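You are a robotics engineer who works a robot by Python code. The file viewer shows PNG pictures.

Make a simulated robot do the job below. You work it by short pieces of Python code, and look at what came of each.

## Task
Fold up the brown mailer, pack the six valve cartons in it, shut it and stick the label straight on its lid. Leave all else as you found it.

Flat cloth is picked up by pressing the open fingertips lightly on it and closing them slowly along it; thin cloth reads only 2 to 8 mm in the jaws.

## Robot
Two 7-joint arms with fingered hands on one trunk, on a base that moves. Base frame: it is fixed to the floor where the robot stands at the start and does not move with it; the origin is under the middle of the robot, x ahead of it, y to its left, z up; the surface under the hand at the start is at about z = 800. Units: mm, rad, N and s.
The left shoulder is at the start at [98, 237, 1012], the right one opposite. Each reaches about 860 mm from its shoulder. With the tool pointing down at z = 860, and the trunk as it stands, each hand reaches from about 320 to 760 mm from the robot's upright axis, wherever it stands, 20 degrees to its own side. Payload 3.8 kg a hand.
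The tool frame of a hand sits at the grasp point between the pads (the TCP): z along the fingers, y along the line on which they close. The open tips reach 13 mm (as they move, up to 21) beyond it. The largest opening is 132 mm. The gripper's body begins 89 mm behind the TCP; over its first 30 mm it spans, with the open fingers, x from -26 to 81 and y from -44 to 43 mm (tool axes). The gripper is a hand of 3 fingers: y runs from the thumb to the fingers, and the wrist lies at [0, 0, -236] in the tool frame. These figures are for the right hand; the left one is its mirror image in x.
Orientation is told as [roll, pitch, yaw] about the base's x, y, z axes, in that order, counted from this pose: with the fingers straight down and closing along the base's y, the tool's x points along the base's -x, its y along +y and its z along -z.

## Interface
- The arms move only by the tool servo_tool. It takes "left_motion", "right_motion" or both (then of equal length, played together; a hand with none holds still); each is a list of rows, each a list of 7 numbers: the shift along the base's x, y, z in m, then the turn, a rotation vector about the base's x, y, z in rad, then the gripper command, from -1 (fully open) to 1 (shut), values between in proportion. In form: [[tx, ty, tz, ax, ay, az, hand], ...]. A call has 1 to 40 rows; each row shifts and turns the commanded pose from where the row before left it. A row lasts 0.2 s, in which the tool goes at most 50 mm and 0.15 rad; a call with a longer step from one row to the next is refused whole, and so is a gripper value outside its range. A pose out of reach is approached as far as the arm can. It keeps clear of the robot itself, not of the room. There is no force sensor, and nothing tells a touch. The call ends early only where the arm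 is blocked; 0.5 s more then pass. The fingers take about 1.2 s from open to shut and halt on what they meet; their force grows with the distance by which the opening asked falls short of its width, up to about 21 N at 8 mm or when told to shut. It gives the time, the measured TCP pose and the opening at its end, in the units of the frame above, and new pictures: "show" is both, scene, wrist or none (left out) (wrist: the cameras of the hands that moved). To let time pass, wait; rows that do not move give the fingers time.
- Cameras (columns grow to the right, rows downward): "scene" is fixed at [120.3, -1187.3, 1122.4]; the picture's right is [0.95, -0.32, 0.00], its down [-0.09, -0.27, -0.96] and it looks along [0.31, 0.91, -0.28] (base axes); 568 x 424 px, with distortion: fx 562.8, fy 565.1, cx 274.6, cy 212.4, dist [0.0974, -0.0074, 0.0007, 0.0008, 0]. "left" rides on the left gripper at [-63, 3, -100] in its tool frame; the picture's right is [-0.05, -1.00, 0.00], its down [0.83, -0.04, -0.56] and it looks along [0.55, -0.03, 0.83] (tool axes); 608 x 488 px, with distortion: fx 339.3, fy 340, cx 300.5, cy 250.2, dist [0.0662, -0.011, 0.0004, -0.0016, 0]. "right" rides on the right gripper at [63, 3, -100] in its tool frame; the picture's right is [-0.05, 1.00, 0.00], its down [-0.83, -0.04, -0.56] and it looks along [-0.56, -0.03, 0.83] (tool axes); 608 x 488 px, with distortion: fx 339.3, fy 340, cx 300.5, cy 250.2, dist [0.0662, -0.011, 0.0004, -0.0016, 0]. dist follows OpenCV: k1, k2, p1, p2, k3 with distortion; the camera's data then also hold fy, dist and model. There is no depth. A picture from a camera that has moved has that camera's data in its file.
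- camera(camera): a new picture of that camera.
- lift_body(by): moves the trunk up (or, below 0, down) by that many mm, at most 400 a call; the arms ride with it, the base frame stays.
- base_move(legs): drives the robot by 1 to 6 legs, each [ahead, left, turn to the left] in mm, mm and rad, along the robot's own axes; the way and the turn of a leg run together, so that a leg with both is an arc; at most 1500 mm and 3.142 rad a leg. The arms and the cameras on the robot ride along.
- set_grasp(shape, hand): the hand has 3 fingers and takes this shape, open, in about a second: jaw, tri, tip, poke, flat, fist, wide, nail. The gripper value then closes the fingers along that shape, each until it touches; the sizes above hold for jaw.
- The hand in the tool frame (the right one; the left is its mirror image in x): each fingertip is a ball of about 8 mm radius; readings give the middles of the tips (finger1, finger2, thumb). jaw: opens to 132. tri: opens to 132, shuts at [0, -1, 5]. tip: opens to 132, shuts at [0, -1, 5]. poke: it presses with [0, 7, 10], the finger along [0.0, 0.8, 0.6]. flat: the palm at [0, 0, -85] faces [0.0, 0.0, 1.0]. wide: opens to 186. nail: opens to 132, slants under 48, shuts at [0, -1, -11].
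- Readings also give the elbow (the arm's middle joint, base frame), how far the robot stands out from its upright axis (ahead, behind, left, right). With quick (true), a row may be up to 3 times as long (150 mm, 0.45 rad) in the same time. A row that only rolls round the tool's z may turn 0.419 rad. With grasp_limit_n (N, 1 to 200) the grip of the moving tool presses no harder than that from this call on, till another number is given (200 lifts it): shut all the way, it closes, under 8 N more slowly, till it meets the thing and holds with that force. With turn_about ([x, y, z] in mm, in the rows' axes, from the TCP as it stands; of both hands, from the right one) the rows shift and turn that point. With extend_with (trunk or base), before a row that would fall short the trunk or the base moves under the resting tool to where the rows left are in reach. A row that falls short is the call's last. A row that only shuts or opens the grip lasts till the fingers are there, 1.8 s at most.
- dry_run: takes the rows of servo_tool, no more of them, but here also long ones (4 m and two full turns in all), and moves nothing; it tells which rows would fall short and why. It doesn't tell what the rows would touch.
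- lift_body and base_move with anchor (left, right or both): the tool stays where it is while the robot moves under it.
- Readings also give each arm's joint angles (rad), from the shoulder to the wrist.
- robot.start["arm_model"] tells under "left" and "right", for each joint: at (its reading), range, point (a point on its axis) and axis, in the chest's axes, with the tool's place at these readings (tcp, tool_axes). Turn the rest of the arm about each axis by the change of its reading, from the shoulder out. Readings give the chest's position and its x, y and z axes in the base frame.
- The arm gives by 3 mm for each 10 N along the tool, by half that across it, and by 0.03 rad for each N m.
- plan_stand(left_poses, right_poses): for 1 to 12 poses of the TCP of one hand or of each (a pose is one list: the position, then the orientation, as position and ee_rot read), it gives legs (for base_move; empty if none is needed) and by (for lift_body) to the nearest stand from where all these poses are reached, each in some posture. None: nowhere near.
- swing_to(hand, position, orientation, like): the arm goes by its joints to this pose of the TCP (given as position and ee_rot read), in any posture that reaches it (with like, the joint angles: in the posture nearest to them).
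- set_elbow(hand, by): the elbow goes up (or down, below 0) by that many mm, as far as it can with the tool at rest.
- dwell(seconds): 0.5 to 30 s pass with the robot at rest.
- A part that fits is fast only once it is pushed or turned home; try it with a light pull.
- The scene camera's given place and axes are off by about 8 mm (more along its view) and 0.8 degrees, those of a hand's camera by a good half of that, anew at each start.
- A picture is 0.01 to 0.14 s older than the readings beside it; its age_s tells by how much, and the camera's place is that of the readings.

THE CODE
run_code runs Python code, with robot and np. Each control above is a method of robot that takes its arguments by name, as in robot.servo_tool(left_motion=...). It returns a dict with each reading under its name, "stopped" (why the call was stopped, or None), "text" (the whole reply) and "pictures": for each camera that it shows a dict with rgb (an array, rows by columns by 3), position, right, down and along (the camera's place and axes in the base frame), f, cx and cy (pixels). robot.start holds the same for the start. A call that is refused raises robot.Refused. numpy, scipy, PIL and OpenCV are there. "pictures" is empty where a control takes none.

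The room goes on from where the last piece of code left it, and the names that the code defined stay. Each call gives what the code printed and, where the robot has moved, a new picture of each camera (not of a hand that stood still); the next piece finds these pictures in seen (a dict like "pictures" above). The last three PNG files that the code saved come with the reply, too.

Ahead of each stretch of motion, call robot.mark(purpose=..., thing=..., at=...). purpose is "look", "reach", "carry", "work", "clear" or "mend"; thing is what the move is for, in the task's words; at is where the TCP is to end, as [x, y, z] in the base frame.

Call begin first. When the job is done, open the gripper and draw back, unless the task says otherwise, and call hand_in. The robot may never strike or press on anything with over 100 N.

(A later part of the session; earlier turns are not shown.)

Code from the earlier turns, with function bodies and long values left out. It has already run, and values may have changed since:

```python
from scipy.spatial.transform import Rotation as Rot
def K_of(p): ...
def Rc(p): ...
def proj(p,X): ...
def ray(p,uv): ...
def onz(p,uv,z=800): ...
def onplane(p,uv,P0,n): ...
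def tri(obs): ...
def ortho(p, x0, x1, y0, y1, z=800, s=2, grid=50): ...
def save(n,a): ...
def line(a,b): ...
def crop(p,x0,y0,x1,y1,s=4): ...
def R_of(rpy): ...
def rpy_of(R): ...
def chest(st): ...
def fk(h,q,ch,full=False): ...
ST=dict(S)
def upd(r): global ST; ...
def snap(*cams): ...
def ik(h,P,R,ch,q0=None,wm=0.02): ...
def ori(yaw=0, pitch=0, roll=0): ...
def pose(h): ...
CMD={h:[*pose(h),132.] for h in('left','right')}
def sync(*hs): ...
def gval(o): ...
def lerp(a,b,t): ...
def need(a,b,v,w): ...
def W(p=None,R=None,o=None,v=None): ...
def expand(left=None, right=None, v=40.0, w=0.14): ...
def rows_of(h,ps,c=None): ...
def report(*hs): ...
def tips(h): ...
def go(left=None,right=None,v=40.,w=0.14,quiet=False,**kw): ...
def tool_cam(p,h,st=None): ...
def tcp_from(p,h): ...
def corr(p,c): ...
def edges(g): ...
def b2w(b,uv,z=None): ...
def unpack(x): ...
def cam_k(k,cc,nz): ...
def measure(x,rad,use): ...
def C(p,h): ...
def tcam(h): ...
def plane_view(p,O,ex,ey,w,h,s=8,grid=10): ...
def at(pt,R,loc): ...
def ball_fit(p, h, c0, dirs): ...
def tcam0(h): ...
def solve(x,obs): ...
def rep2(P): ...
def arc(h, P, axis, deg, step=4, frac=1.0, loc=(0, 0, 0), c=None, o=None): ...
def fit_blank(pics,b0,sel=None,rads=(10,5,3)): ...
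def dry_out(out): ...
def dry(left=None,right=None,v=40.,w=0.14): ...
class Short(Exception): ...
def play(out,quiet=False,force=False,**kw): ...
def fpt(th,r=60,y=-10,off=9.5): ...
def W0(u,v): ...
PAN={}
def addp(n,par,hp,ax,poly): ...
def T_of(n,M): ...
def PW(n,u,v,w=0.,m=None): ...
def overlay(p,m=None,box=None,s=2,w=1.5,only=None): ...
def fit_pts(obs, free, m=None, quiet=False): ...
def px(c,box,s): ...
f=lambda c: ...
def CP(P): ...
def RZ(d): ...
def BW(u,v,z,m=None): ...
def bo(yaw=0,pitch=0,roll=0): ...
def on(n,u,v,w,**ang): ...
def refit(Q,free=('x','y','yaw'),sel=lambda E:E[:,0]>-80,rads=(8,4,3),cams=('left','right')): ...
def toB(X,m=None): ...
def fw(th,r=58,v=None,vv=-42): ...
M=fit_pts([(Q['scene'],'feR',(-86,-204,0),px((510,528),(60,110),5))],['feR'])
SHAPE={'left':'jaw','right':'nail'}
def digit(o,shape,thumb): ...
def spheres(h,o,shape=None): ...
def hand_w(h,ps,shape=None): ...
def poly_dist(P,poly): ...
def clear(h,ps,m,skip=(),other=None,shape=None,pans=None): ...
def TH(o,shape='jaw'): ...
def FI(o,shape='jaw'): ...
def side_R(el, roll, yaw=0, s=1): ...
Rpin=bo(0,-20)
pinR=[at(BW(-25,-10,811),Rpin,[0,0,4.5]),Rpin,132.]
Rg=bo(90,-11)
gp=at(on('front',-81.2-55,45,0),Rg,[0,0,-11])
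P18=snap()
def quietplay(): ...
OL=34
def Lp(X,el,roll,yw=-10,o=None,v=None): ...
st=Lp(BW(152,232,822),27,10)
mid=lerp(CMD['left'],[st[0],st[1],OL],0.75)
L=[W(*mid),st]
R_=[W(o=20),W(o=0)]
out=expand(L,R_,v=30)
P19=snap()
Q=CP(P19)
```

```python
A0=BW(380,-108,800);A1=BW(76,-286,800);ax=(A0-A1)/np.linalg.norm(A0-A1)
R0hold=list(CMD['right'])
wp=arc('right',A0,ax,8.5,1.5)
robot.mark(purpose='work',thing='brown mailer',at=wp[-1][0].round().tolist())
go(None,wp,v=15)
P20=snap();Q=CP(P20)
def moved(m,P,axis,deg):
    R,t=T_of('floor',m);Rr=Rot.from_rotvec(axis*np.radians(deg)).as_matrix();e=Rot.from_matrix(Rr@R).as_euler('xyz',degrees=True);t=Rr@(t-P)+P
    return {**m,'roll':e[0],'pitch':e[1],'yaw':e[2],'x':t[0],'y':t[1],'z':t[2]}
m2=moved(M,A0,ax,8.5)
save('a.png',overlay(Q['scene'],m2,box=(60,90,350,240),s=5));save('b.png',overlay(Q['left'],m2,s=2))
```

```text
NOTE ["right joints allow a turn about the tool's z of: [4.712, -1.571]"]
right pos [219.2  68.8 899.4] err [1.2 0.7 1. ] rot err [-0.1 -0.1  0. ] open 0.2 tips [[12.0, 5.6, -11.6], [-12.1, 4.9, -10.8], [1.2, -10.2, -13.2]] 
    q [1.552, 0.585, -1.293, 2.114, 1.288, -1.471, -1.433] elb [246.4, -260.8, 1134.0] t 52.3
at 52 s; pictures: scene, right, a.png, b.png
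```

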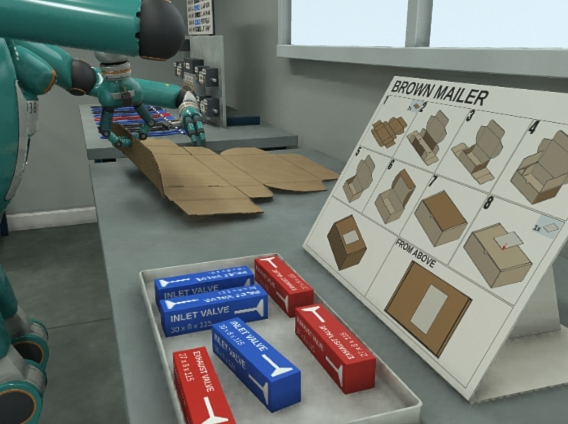

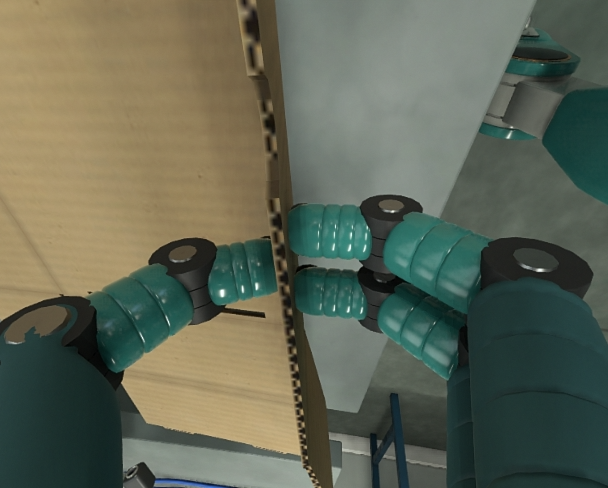

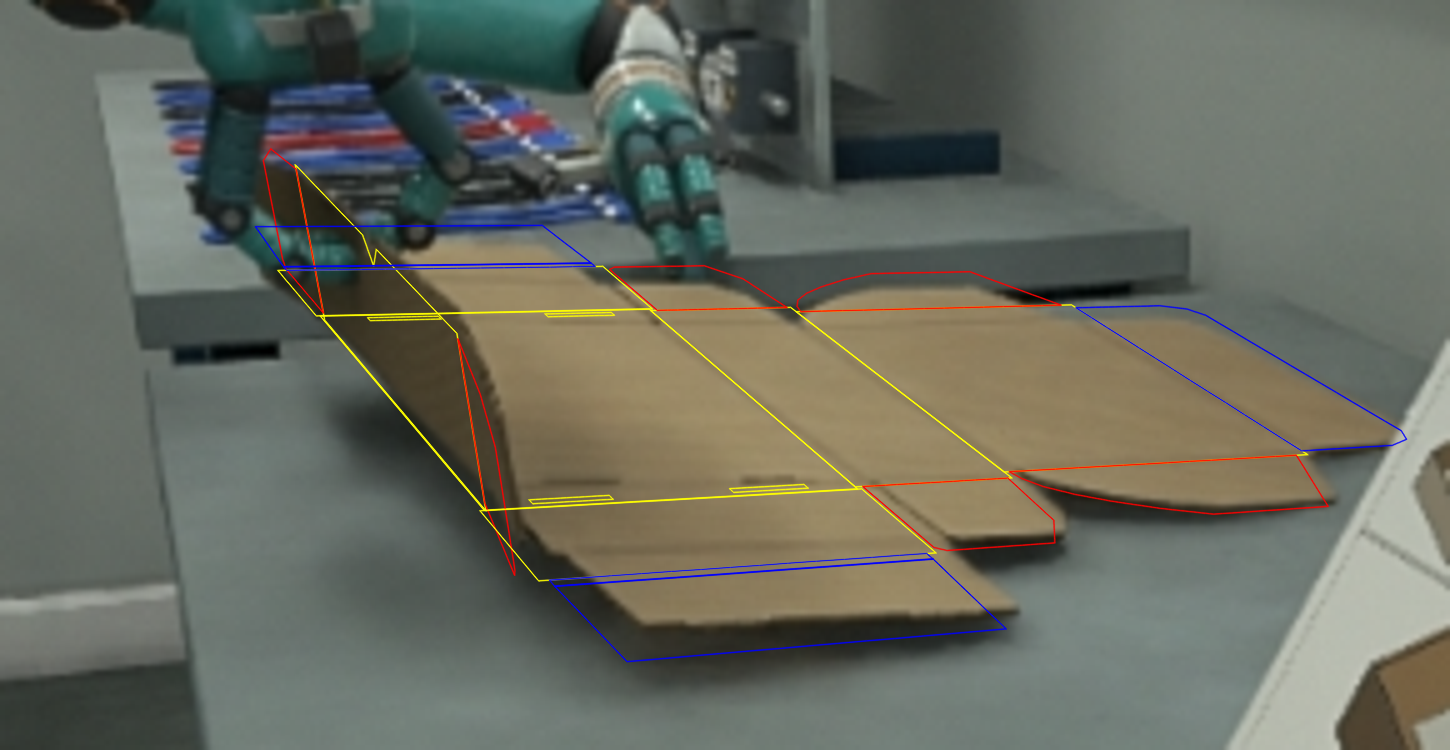

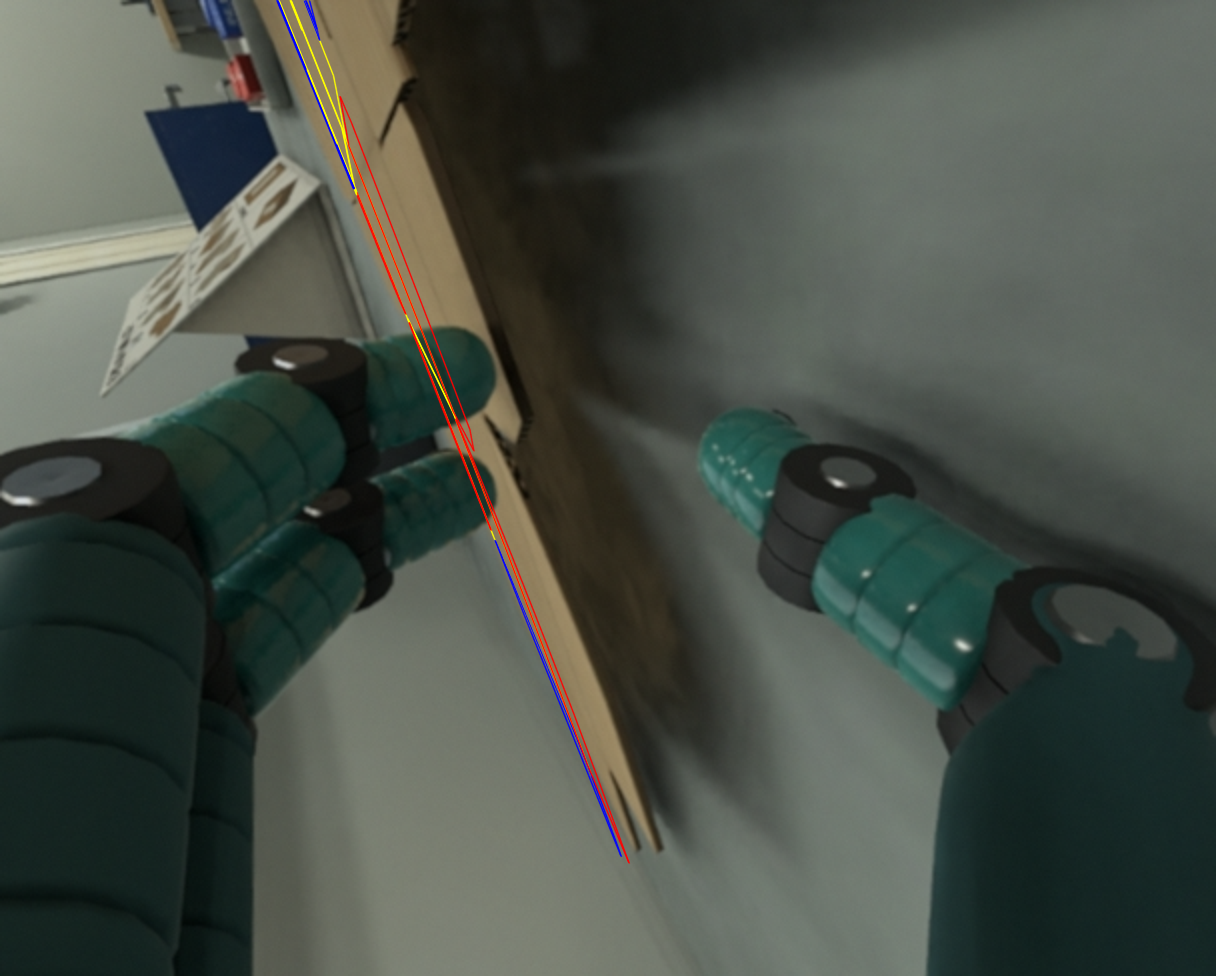

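```python
sc=lambda c:px(c,(60,90),5);lc=lambda c:px(c,(0,0),2)
obs=[(Q['left'],'beL',(138.5,205.2,1.5),lc((524,412))),(Q['left'],'beL',(88.7,205.2,1.5),lc((408,78))),(Q['left'],'wingL',(286.5,185.7,1.5),lc((655,850))),(Q['left'],'wingL',(159,120.8,1.5),lc((485,416))),
(Q['scene'],'inR',(-75.8,-286,1.5),sc((640,622))),(Q['scene'],'inR',(75.8,-286,1.5),sc((1017,607))),(Q['scene'],'wingR',(286.5,-185.7,1.5),sc((1336,497))),(Q['scene'],'wingL',(286.5,185.7,1.5),sc((975,285))),(Q['scene'],'floor',(-43,-124.5,1.5),sc((580,481))),(Q['scene'],'floor',(43,-124.5,1.5),sc((782,478)))]
m2=fit_pts(obs,['x','y','z','roll','pitch','yaw','back'],m2)
X=PW('back',81.2+78,110,-9.7,m2);print(X,PW('beL',138,205,0,m2),PW('wingL',190,165,0,m2))
Xt=X.copy();Xt[2]=min(X[2]-5,820)
L=[Lp(BW(158,175,821),24,6),Lp(Xt,22,6)]
out=expand(L,None,v=20)
for l in out['left']: print(clear('left',l,m2)[:3])
```

```text
{'x': 310.5, 'y': 44.9, 'z': 845.0, 'roll': 5.5, 'pitch': 7.2, 'yaw': 10.0, 'back': 3.1} res [-2.4 -5.   1.5  4.2  2.8  2.5 -3.7 -3.3  0.5 -0.1 -0.1  0.5 -1.3 -0.3 -2.8  0.2 -0.3 -0.  -1.8  0.4]
[448.09848546 180.69922126 829.88889282] [412.88952715 269.69632851 850.09716227] [470.42201933 239.09767992 842.49880404]
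[('beL', (5.6, 'f1tip')), ('table', (8.7, 'th1')), ('inL', (33.2, 'cam'))]
[('table', (7.4, 'th1')), ('beL', (8.1, 'f1tip')), ('inL', (23.6, 'cam'))]
[('table', (6.0, 'th1')), ('beL', (10.5, 'f1tip')), ('wingL', (18.6, 'f2tip'))]
[('table', (5.3, 'th1')), ('beL', (11.9, 'f1tip')), ('back', (16.9, 'f1tip'))]
[('table', (4.6, 'th1')), ('wingL', (12.8, 'thtip')), ('beL', (13.2, 'thtip'))]
[('table', (3.9, 'th1')), ('wingL', (11.0, 'thtip')), ('back', (11.3, 'thtip'))]
[('table', (3.1, 'th1')), ('lid', (9.7, 'thtip')), ('back', (10.0, 'thtip'))]
at 52 s; pictures: none, as the robot has not moved
```

```python
Xt=BW(163,108,824)
robot.mark(purpose='reach',thing='brown mailer back wall',at=Xt.round().tolist())
go([Lp(BW(160,175,822),25,6),Lp(Xt,23,8)],None,v=20,quiet=True)
robot.mark(purpose='carry',thing='brown mailer',at=R0hold[0].round().tolist())
go(None,[W(R0hold[0]+[-2,0,1],R0hold[1])],v=12,quiet=True)
robot.mark(purpose='reach',thing='brown mailer floor',at=pinR[0].round().tolist())
go(None,[W(o=30,),W(CMD['right'][0]+[-8,0,50],o=46)],v=25,grasp_limit_n=200)
P21=snap();Q=CP(P21)
m2={**M,'pitch':-5,'z':808.5,'back':5}
save('a.png',overlay(Q['scene'],m2,box=(60,90,350,240),s=5));save('b.png',np.hstack([overlay(Q['right'],m2,s=1),overlay(Q['left'],m2,s=1)]))
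```

```text
NOTE ["left joints allow a turn about the tool's z of: [4.363, -1.745]"]
NOTE ["right joints allow a turn about the tool's z of: [4.712, -1.745]"]
NOTE ["right joints allow a turn about the tool's z of: [4.363, -1.745]"]
right pos [200.1  76.1 894.1] err [-1.2 -0.3 -1.3] rot err [ 0.4 -0.1  0.1] open 43.0 tips [[12.5, 30.2, -11.3], [-13.0, 30.6, -11.1], [-0.4, -32.0, -11.7]] 
    q [1.611, 0.457, -1.358, 2.129, 1.223, -1.595, -1.292] elb [250.7, -213.0, 1141.8] t 58.2
at 58 s; pictures: scene, right, left, a.png, b.png
```

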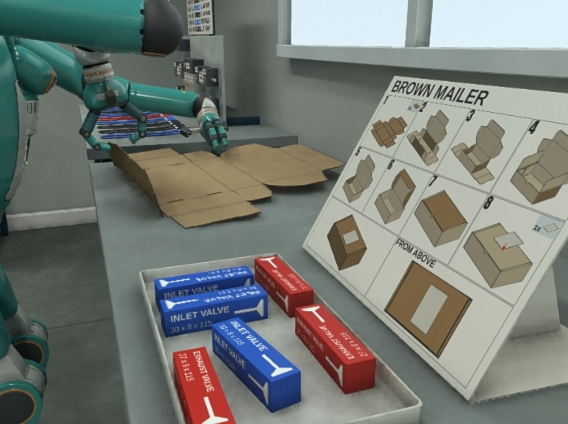

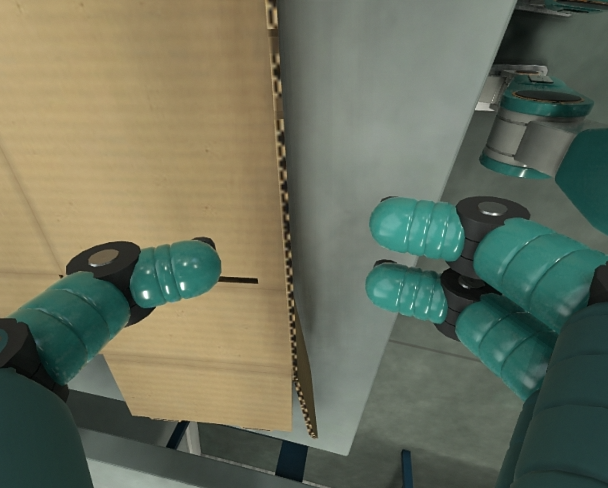

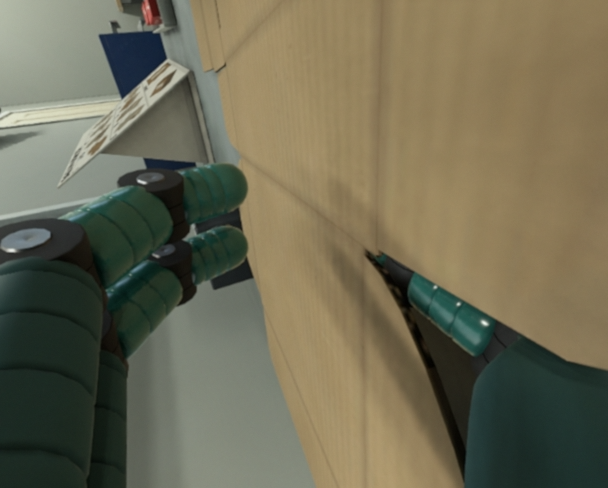

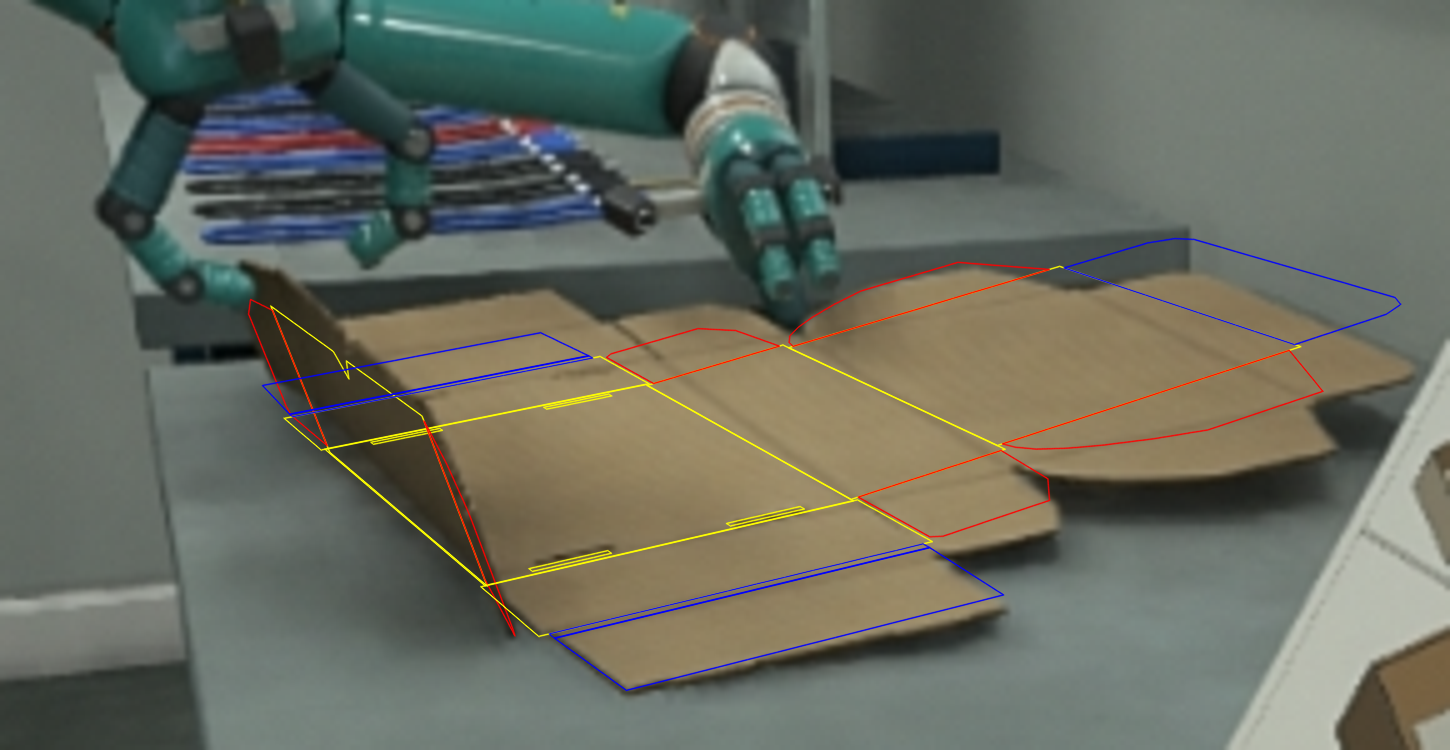

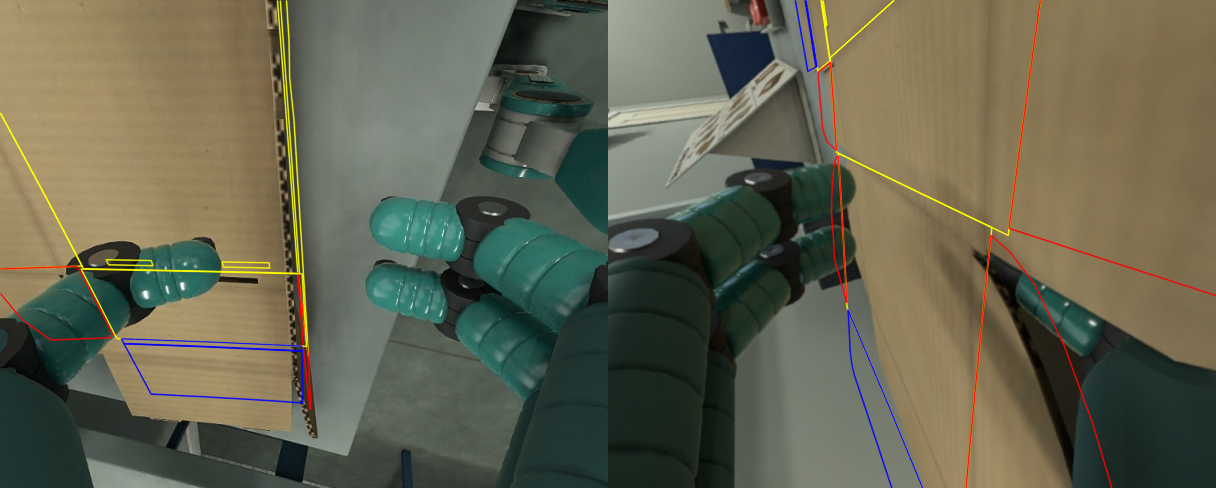

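```python
M.update(x=310,y=46.5,yaw=9.0)
m2={**M,'pitch':-3.5,'roll':4,'z':815,'back':2}
Rpin=bo(0,-20);pp=at(BW(-25,-12,811),Rpin,[0,0,4.5])
wp=[W(CMD['right'][0]+[40,-25,18],bo(65,-13),70),W(pp+[0,0,60],bo(10,-19),132),W(pp+[0,0,30],Rpin),W(pp+[0,0,-7],v=10)]
out=expand(None,wp,v=30)
print([clear('right',r,m2,other=CMD['left'])[0] for r in out['right']])
play(out)
P22=snap();Q=CP(P22);M['back']=22
refit(Q,cams=('right','scene'),sel=lambda E:(E[:,0]>-80)&(E[:,0]<80))
save('a.png',overlay(Q['scene'],box=(60,90,350,240),s=5));save('b.png',np.hstack([overlay(Q['right'],s=1),overlay(Q['left'],s=1)]))
```

```text
[('front', (14.9, 'f2tip')), ('front', (7.8, 'f2tip')), ('front', (3.2, 'f2tip')), ('front', (4.7, 'f2tip')), ('front', (-1.1, 'f1tip')), ('front', (-9.4, 'f1tip')), ('front', (-5.3, 'f12')), ('front', (0.6, 'f12')), ('front', (9.3, 'f12')), ('front', (20.1, 'f11')), ('front', (31.9, 'f11')), ('floor', (22.8, 'f1tip')), ('floor', (9.4, 'f1tip')), ('floor', (0.2, 'f1tip')), ('floor', (-9.0, 'f1tip')), ('floor', (-8.2, 'f2tip')), ('floor', (-9.6, 'f22'))]
NOTE ["right joints allow a turn about the tool's z of: [3.84, -4.363]"]
right pos [287.6  31.9 818.2] err [ 1.9  1.4 10. ] rot err [ 1.3 -0.1 -0. ] open 132.0 tips [[12.2, 74.7, 5.7], [-12.3, 75.2, 5.5], [-0.3, -75.9, 4.0]] 
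    q [1.239, 0.569, -1.278, 2.035, 0.777, -1.569, -0.054] elb [210.3, -283.9, 1038.7] t 62.1
blank [321.279  46.634   0.124 803.2  ] n 25 res 1.08
at 62 s; pictures: scene, right, a.png, b.png
```

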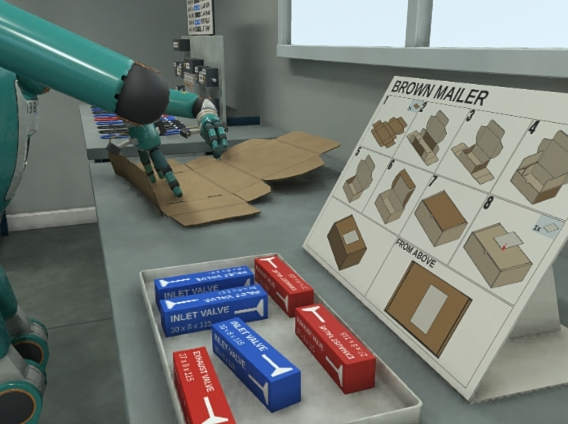

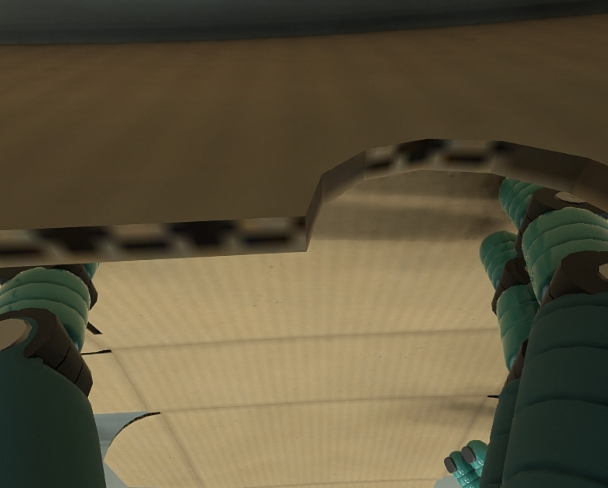

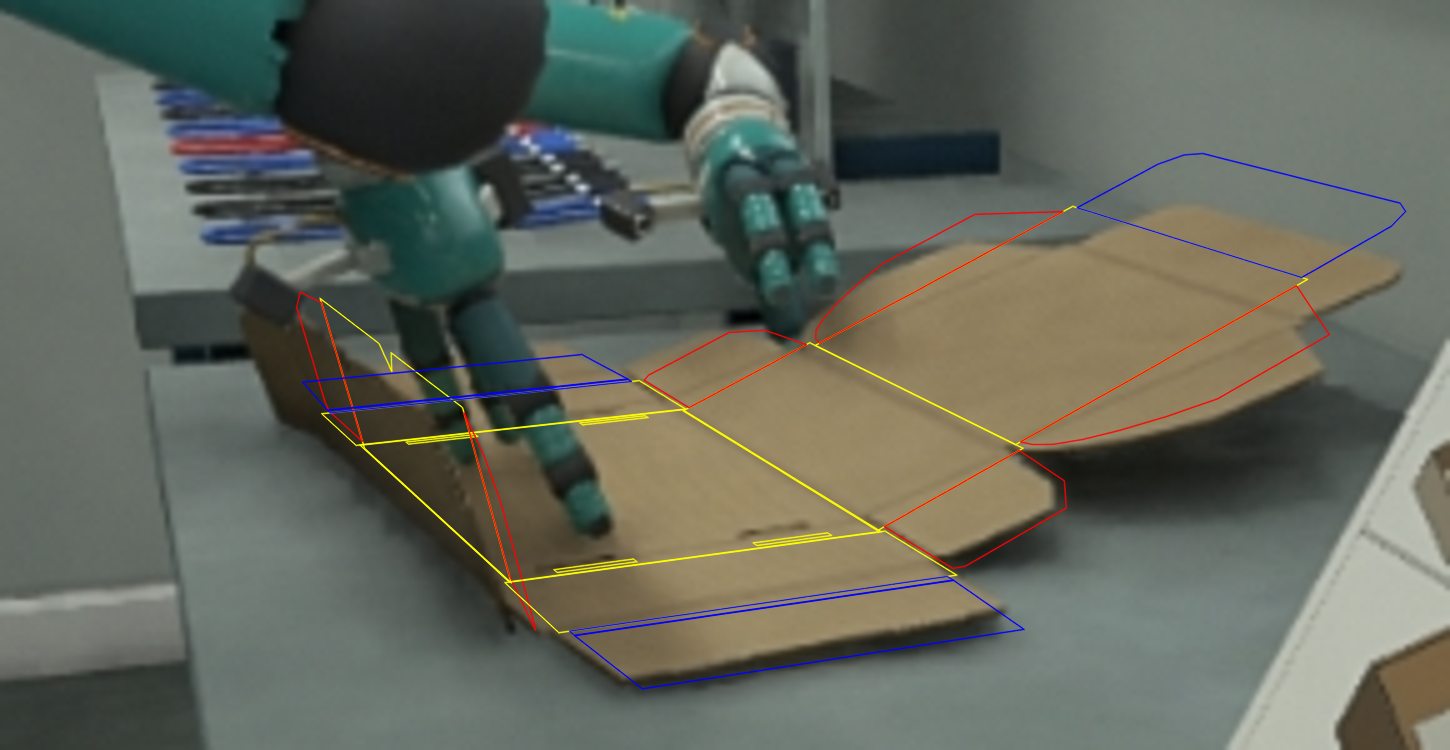

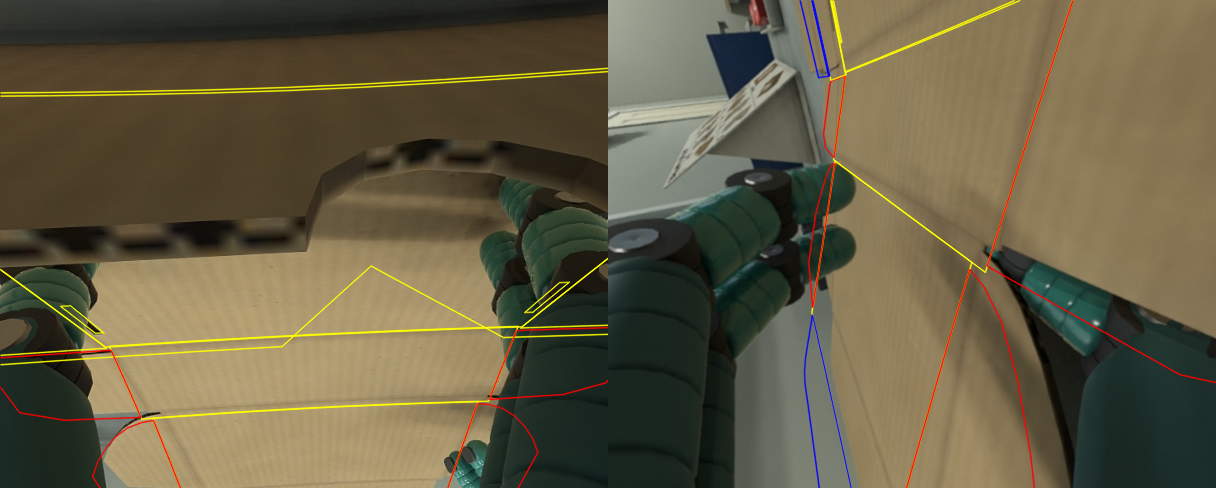

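```python
obs=[(Q['right'],'back',(83,-128.5,1.5),(111,351)),(Q['right'],'wingR',(157.7,-120.8,1.5),(160,413)),(Q['right'],'wingL',(157.7,120.8,1.5),(487,396)),
(Q['left'],'wingL',(157.7,120.8,1.5),(375,249)),
(Q['scene'],'inR',(-75.8,-286,1.5),sc((625,678))),(Q['scene'],'inR',(75.8,-286,1.5),sc((1005,605))),(Q['scene'],'wingR',(286.5,-185.7,1.5),sc((1322,368))),(Q['scene'],'wingL',(286.5,185.7,1.5),sc((968,243))),
(Q['scene'],'floor',(-43,-124.5,1.5),sc((575,559))),(Q['scene'],'floor',(43,-124.5,1.5),sc((775,528))),(Q['scene'],'beR',(138.5,-205.2,1.5),sc((1055,500))),(Q['scene'],'feR',(-86,-204,0),sc((510,628))),(Q['scene'],'wingR',(157.7,-120.8,1.5),sc((1012,449)))]
m2=fit_pts(obs,['x','y','z','roll','pitch','yaw','back','lid'],{**M,'x':310,'yaw':9})
save('a.png',overlay(Q['scene'],m2,box=(60,90,350,240),s=5));save('b.png',np.hstack([overlay(Q['right'],m2,s=1),overlay(Q['left'],m2,s=1)]))
print(toB(tips('right'),m2),toB(tips('left'),m2));print(clear('right',[*pose('right'),132],m2)[:4]);print(clear('left',[*pose('left'),35],m2)[:4])
R,t=T_of('back',m2);print((tips('left')-t)@R)
```

```text
{'x': 312.5, 'y': 49.0, 'z': 805.7, 'roll': 0.1, 'pitch': -0.7, 'yaw': 7.9, 'back': 15.4, 'lid': -0.9} res [-0.9  0.3 -1.3  0.4  0.8  0.6  1.   0.5  0.3  0.7  0.4  2.3  0.2  0.3 -0.7 -0.2  0.4 -0.2 -0.4  0.1 -0.6  1.5  0.8 -0.7 -1.7 -0.5]
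[[-37.93654952  61.14680735  10.23711421]
 [-15.03655232  61.91560016  18.92843665]
 [-23.80258961 -89.29439825  12.9157026 ]] [[131.19529799  90.82536428  66.05409274]
 [153.29024937  85.878451    68.74317666]
 [153.66255543 107.8220633   17.68008561]]
[('floor', (-4.2, 'f1tip')), ('table', (2.7, 'f1tip')), ('front', (18.1, 'cam')), ('outR', (33.7, 'thtip'))]
[('back', (-3.1, 'thtip')), ('lid', (-2.7, 'thtip')), ('wingL', (-2.2, 'th2')), ('beL', (-1.2, 'th2'))]
[[145.68773334  90.94388819  42.86263699]
 [167.66040856  86.00185558  39.3034436 ]
 [153.78940178 107.84209149  -9.88699517]]
at 62 s; pictures: a.png, b.png
```

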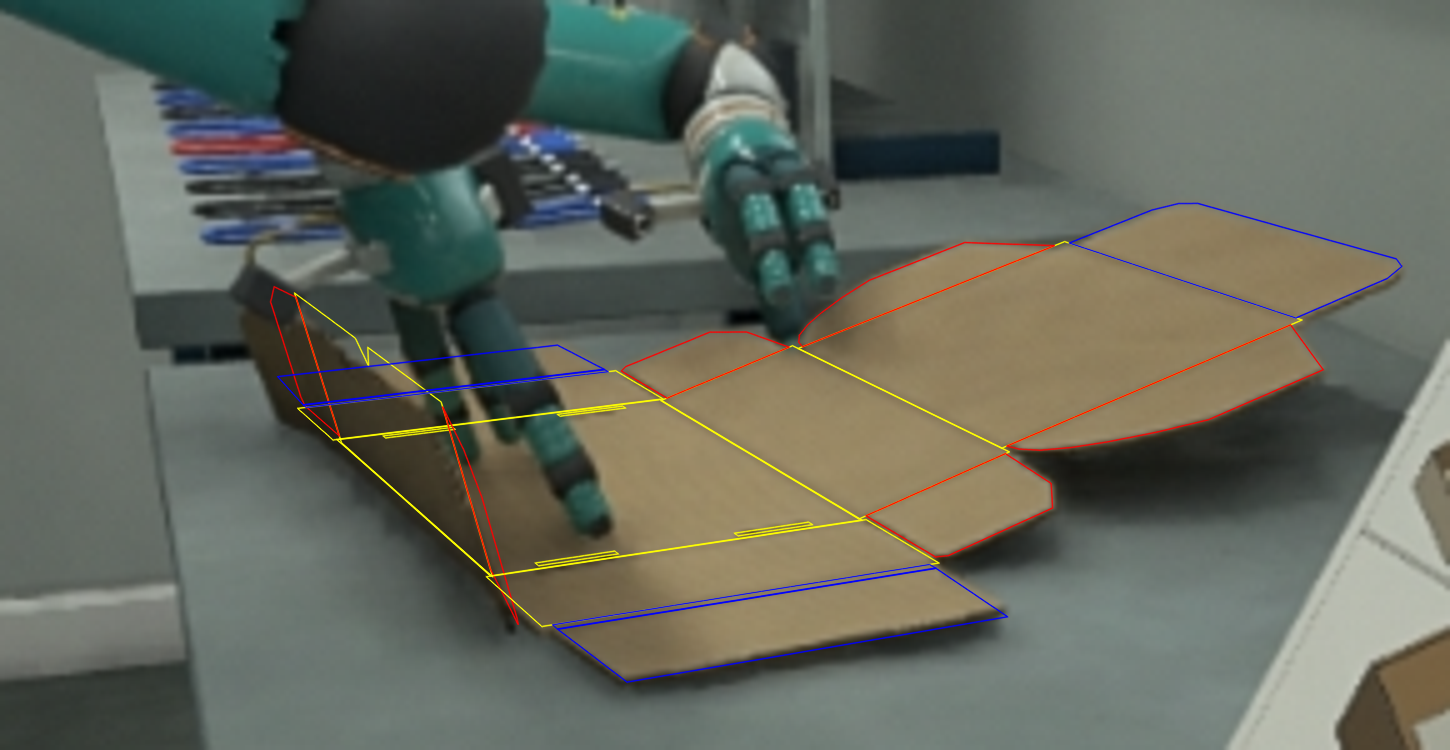

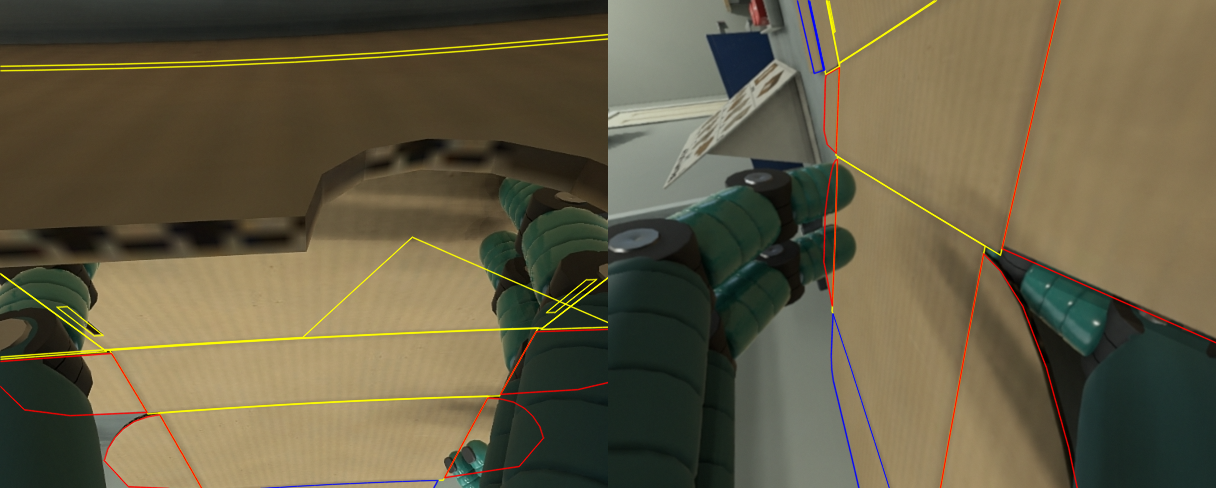

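```python
report()
M.update(x=312.3,y=48.5,yaw=8.0,z=802,back=15)
def gate(out,ms,skip=None,lim=1.5,pans=None,ignore=()):
    # ms: one model or a function of the row's fraction
    n=len(next(iter(out.values())));worst=[]
    for h in out:
        o='left' if h=='right' else 'right'
        for i,ps in enumerate(out[h]):
            m=ms((i+1)/n) if callable(ms) else ms
            c=[x for x in clear(h,ps,m,skip=(skip or {}).get(h,()),other=out[o][i] if o in out else CMD[o],pans=pans) if x[0] not in ignore]
            worst.append((c[0][1][0],h,i,c[0][0],c[0][1][1]))
    worst.sort();print('clearance',worst[:3])
    if worst[0][0]<lim: raise Short('too close')
def bw(th,rad=77,v=None):
    el=np.interp(th,[15,35,95,125,140],[23,15,15,26,30]);ro=th-np.interp(th,[15,100,140],[7,8,20])
    return Lp(on('back',81.2+rad,108,-9.7,back=th),el,ro,-12,None,v)
for th in(25,40,55,70,85,100,115,130,140):
    w_=bw(th);print(th,clear('left',[w_[0],w_[1],OL],{**M,'back':th,'lid':min(0,115-th)},skip=('thtip','th2'),other=CMD['right'])[:2])
dry([bw(t) for t in(28,40,55,70,85,100,115,130,140)])
wp=[bw(t) for t in(28,38,48,58,70)]
robot.mark(purpose='work',thing='brown mailer back wall',at=wp[-1][0].round().tolist())
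go(wp,None,v=10);report('right')
P23=snap();Q=CP(P23);M['back']=66
save('a.png',overlay(Q['scene'],box=(60,20,350,240),s=4));save('b.png',np.hstack([overlay(Q['right'],s=1),overlay(Q['left'],s=1)]))
```

```text
left pos [445.5 170.4 846.6] err [-3.4 -1.6 -2.7] rot err [-0.2  0.  -0.2] open 36.5 tips [[-11.7, 25.2, 5.3], [11.1, 25.0, 5.4], [0.2, -29.5, 5.2]] 
    q [0.977, 0.677, -0.62, 0.867, -0.981, 1.356, 1.339] elb [163.3, 420.9, 1003.4] t 62.1
right pos [287.6  31.9 818.2] err [ 1.9  1.4 10. ] rot err [ 1.3 -0.1 -0. ] open 132.0 tips [[12.2, 74.7, 5.7], [-12.3, 75.2, 5.5], [-0.3, -75.9, 4.0]] 
    q [1.239, 0.569, -1.278, 2.035, 0.777, -1.569, -0.054] elb [210.3, -283.9, 1038.7] t 62.1
25 [('wingL', (5.7, 'th1')), ('table', (7.1, 'th1'))]
40 [('wingL', (9.6, 'th1')), ('back', (12.0, 'th1'))]
55 [('wingL', (10.3, 'palm')), ('back', (13.8, 'th1'))]
70 [('wingL', (12.4, 'palm')), ('back', (15.5, 'th1'))]
85 [('wingL', (15.8, 'th1')), ('back', (16.8, 'th1'))]
100 [('wingL', (17.4, 'th1')), ('back', (18.1, 'th1'))]
115 [('wingL', (14.0, 'f20')), ('back', (19.8, 'th1'))]
130 [('wingL', (15.7, 'f20')), ('lid', (19.5, 'th1'))]
140 [('wingL', (15.3, 'palm')), ('outL', (15.4, 'f1tip'))]
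every row is in reach
NOTE ["left joints allow a turn about the tool's z of: [3.491, -3.491]"]
left pos [387.4 174.4 882.2] err [-2.5  0.4 -1.5] rot err [ 0.2 -0.5  0.1] open 34.1 tips [[-11.7, 25.2, 5.3], [11.1, 25.0, 5.4], [0.1, -25.4, 3.7]] 
    q [0.754, 0.723, -0.393, 1.211, -1.002, 1.389, 0.508] elb [109.6, 455.5, 971.1] t 64.6
right pos [286.4  32.5 818.5] err [ 0.7  2.  10.3] rot err [1.2 0.1 0.4] open 131.5 tips [[12.2, 74.7, 5.7], [-12.3, 75.2, 5.5], [-0.1, -75.1, 4.2]] 
    q [1.244, 0.569, -1.278, 2.039, 0.778, -1.571, -0.059] elb [210.9, -284.8, 1040.1] t 64.6
at 65 s; pictures: scene, left, a.png, b.png
```

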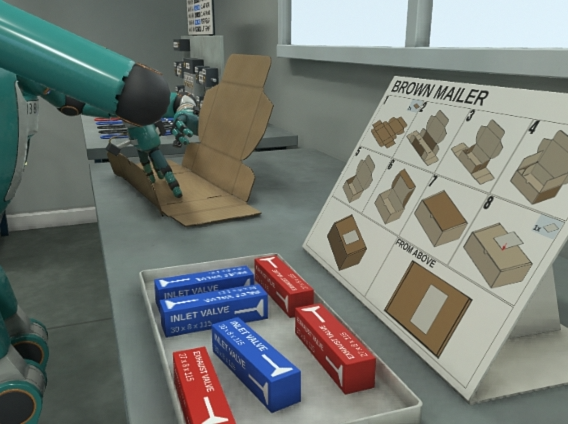

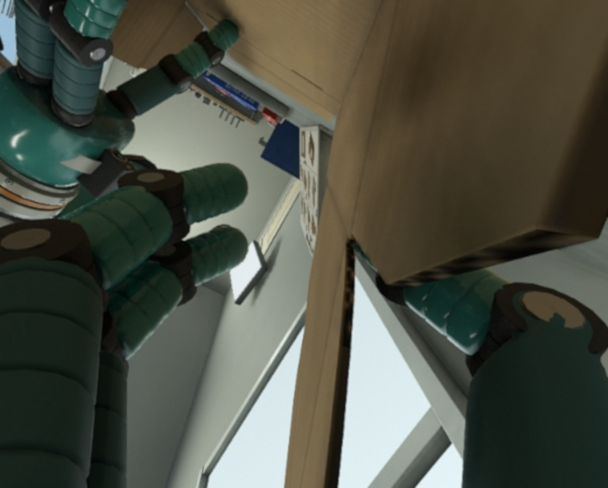

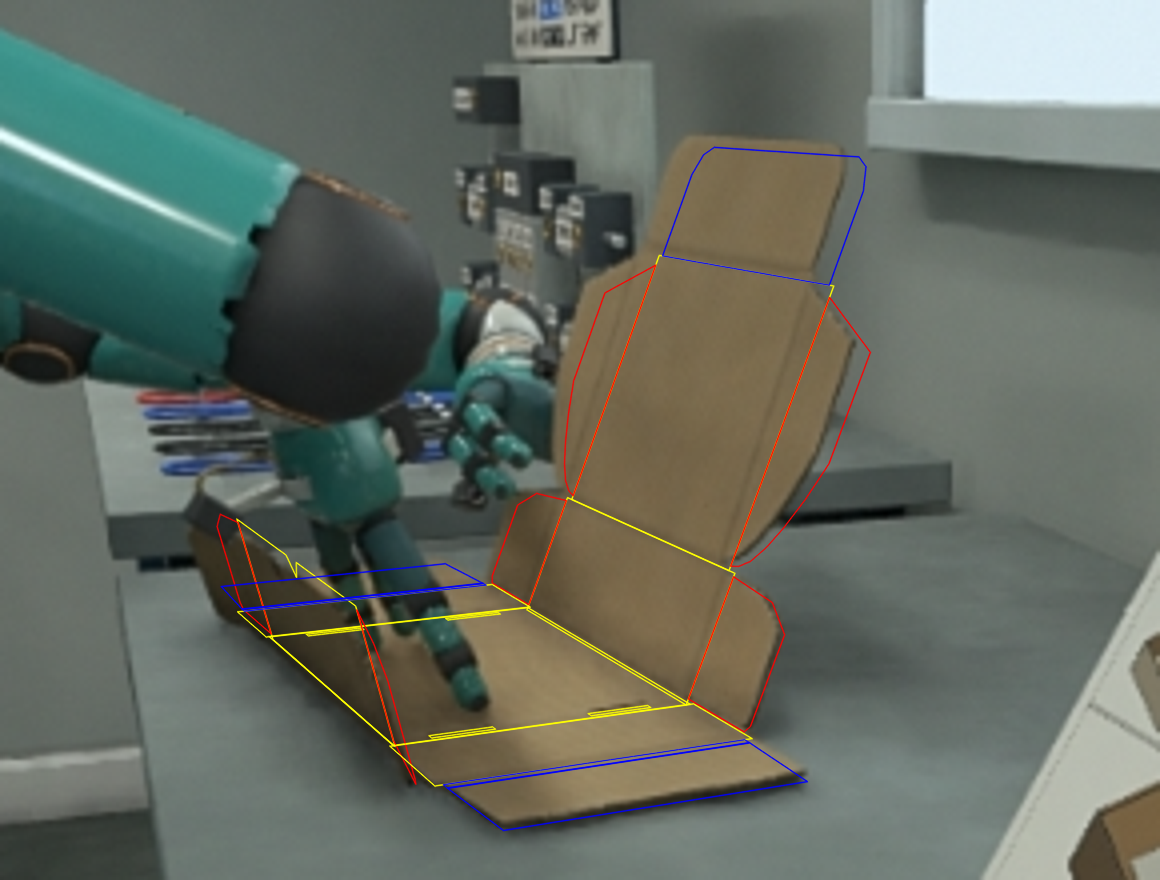

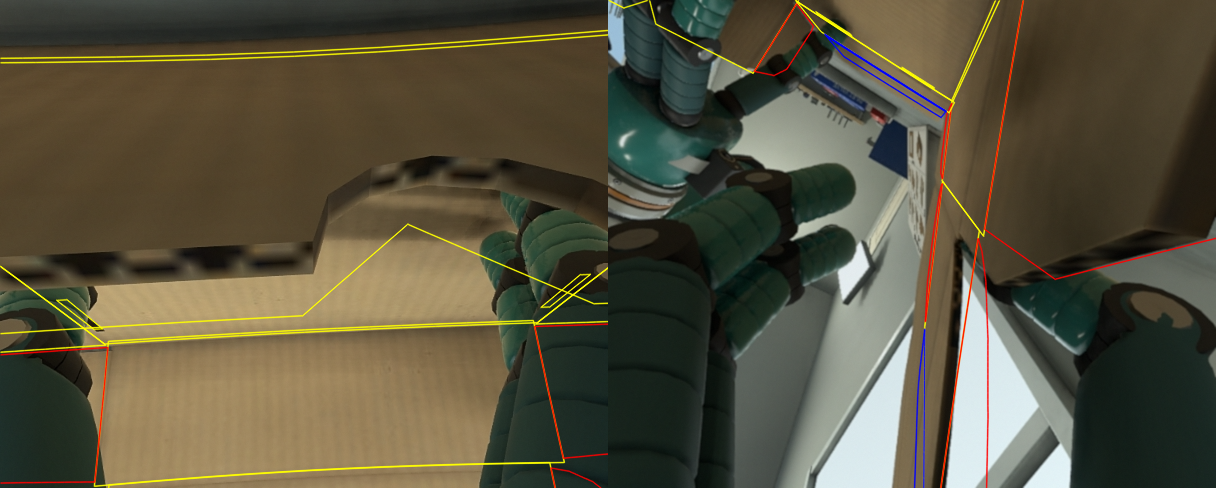

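```python
wp=[bw(t) for t in(82,94,106,118,130,140)]
robot.mark(purpose='work',thing='brown mailer back wall',at=wp[-1][0].round().tolist())
go(wp,None,v=10);report('right')
P24=snap();Q=CP(P24);m2={**M,'back':136,'lid':-15}
save('a.png',overlay(Q['scene'],m2,box=(60,20,350,240),s=4));save('b.png',np.hstack([overlay(Q['right'],m2,s=1),overlay(Q['left'],m2,s=1)]))
```

```text
NOTE ["left joints allow a turn about the tool's z of: [2.793, -4.538]"]
left pos [306.9 173.2 853.2] err [3.2 2.3 3.5] rot err [-0.3 -0.6  0.3] open 35.7 tips [[-11.7, 25.2, 5.3], [11.1, 25.0, 5.4], [0.1, -28.4, 5.0]] 
    q [0.522, 0.817, -0.34, 1.693, -1.293, 1.274, -0.216] elb [44.4, 492.3, 956.5] t 67.5
right pos [285.3  33.1 816.5] err [-0.4  2.6  8.3] rot err [1.4 0.1 0.4] open 131.9 tips [[12.2, 74.7, 5.7], [-12.3, 75.2, 5.5], [-0.7, -76.5, 4.0]] 
    q [1.243, 0.569, -1.278, 2.037, 0.777, -1.566, -0.059] elb [210.2, -286.0, 1037.6] t 67.5
at 67 s; pictures: scene, left, a.png, b.png
```

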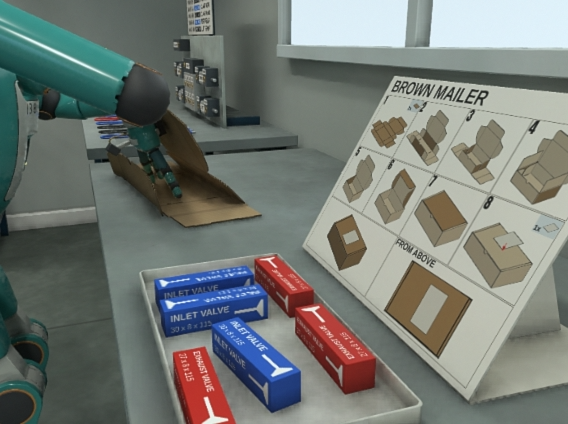

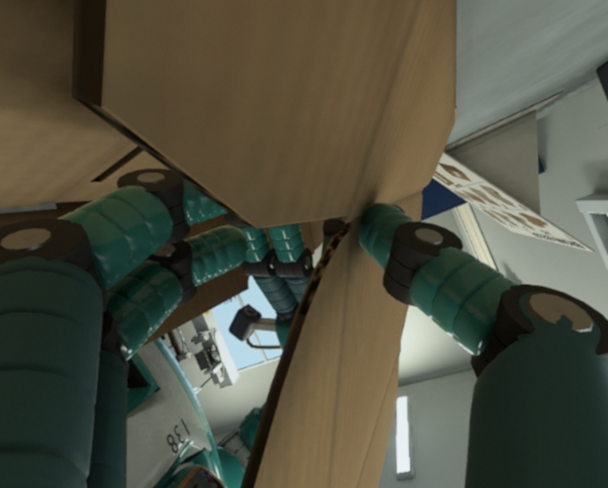

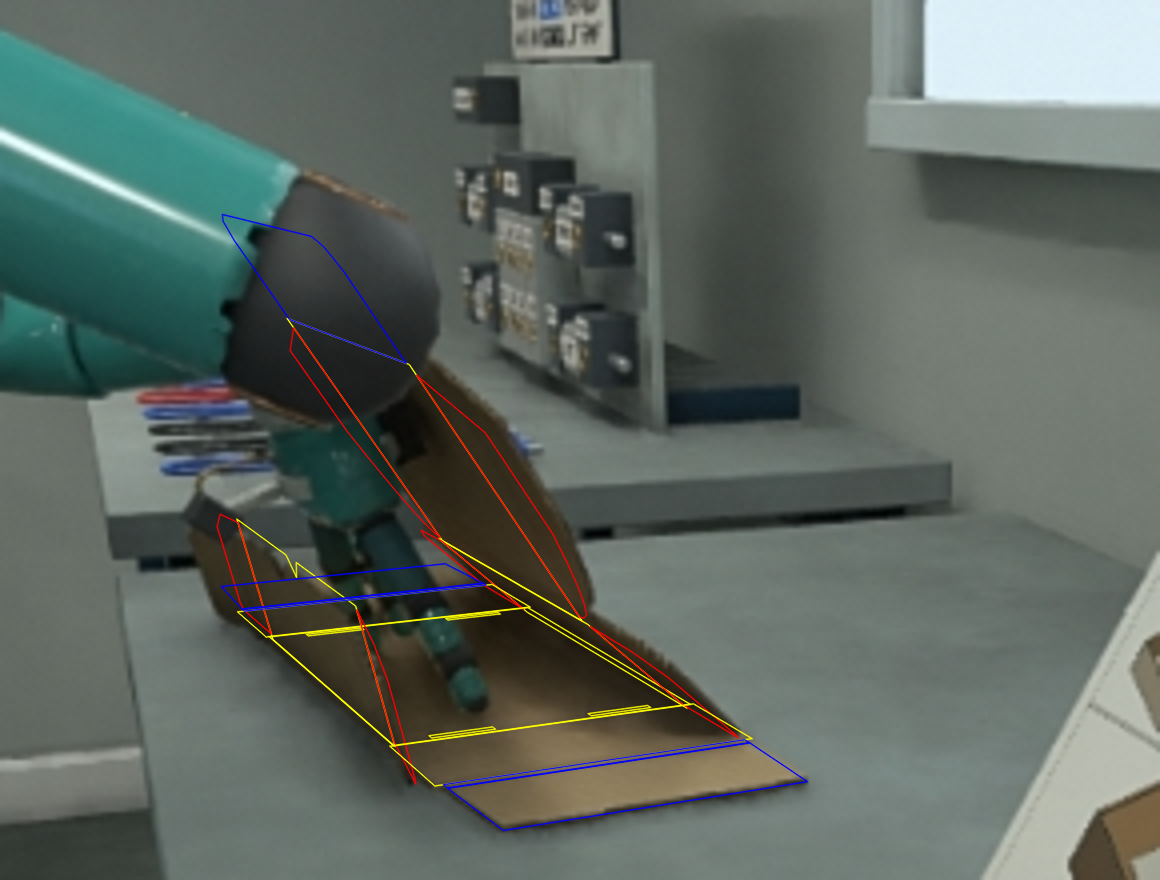

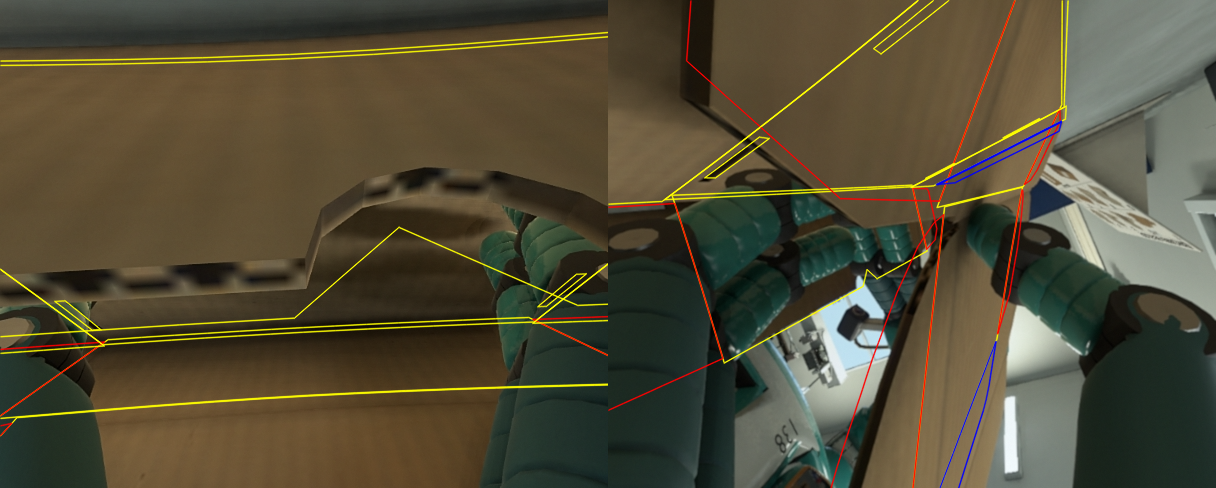

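```python
def bw2(th,el,ro,rad=76,o=None,v=None): return Lp(on('back',81.2+rad,108,-9.7,back=th),el,ro,-12,o,v)
w_=bw2(151,34,126,o=28);print(clear('left',[w_[0],w_[1],28],{**M,'back':143,'lid':-24},skip=('thtip','th2'),other=CMD['right'])[:3])
go([w_],None,v=5);report('right')
P25=snap();Q=CP(P25)
m2=fit_pts([(Q['right'],'back',(156.5,-100,1.5),(156.5,100,1.5),(300,385))],['back'],{**M,'back':140,'lid':-22})
save('a.png',overlay(Q['scene'],m2,box=(60,20,350,240),s=4));save('b.png',np.hstack([overlay(Q['right'],m2,s=1),overlay(Q['left'],m2,s=1)]))
```

```text
[('outL', (4.8, 'f1tip')), ('floor', (5.0, 'f1tip')), ('table', (8.3, 'f1tip'))]
NOTE ["left joints allow a turn about the tool's z of: [2.618, -4.712]"]
left pos [302.8 171.5 847.2] err [4.1 1.2 8.8] rot err [-0.8 -1.1  0.7] open 31.2 tips [[-12.2, 14.2, 1.9], [12.1, 13.5, 1.9], [0.0, -27.3, 3.5]] 
    q [0.52, 0.831, -0.36, 1.733, -1.36, 1.257, -0.276] elb [41.3, 496.6, 956.8] t 68.6
right pos [285.2  32.9 816.4] err [-0.5  2.4  8.2] rot err [1.3 0.2 0.5] open 131.8 tips [[12.2, 74.7, 5.7], [-12.3, 75.2, 5.5], [-0.7, -76.5, 4.0]] 
    q [1.243, 0.567, -1.278, 2.037, 0.777, -1.567, -0.059] elb [210.2, -286.0, 1037.6] t 68.6
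{'back': 139.2} res [0.]
at 69 s; pictures: scene, left, a.png, b.png
```

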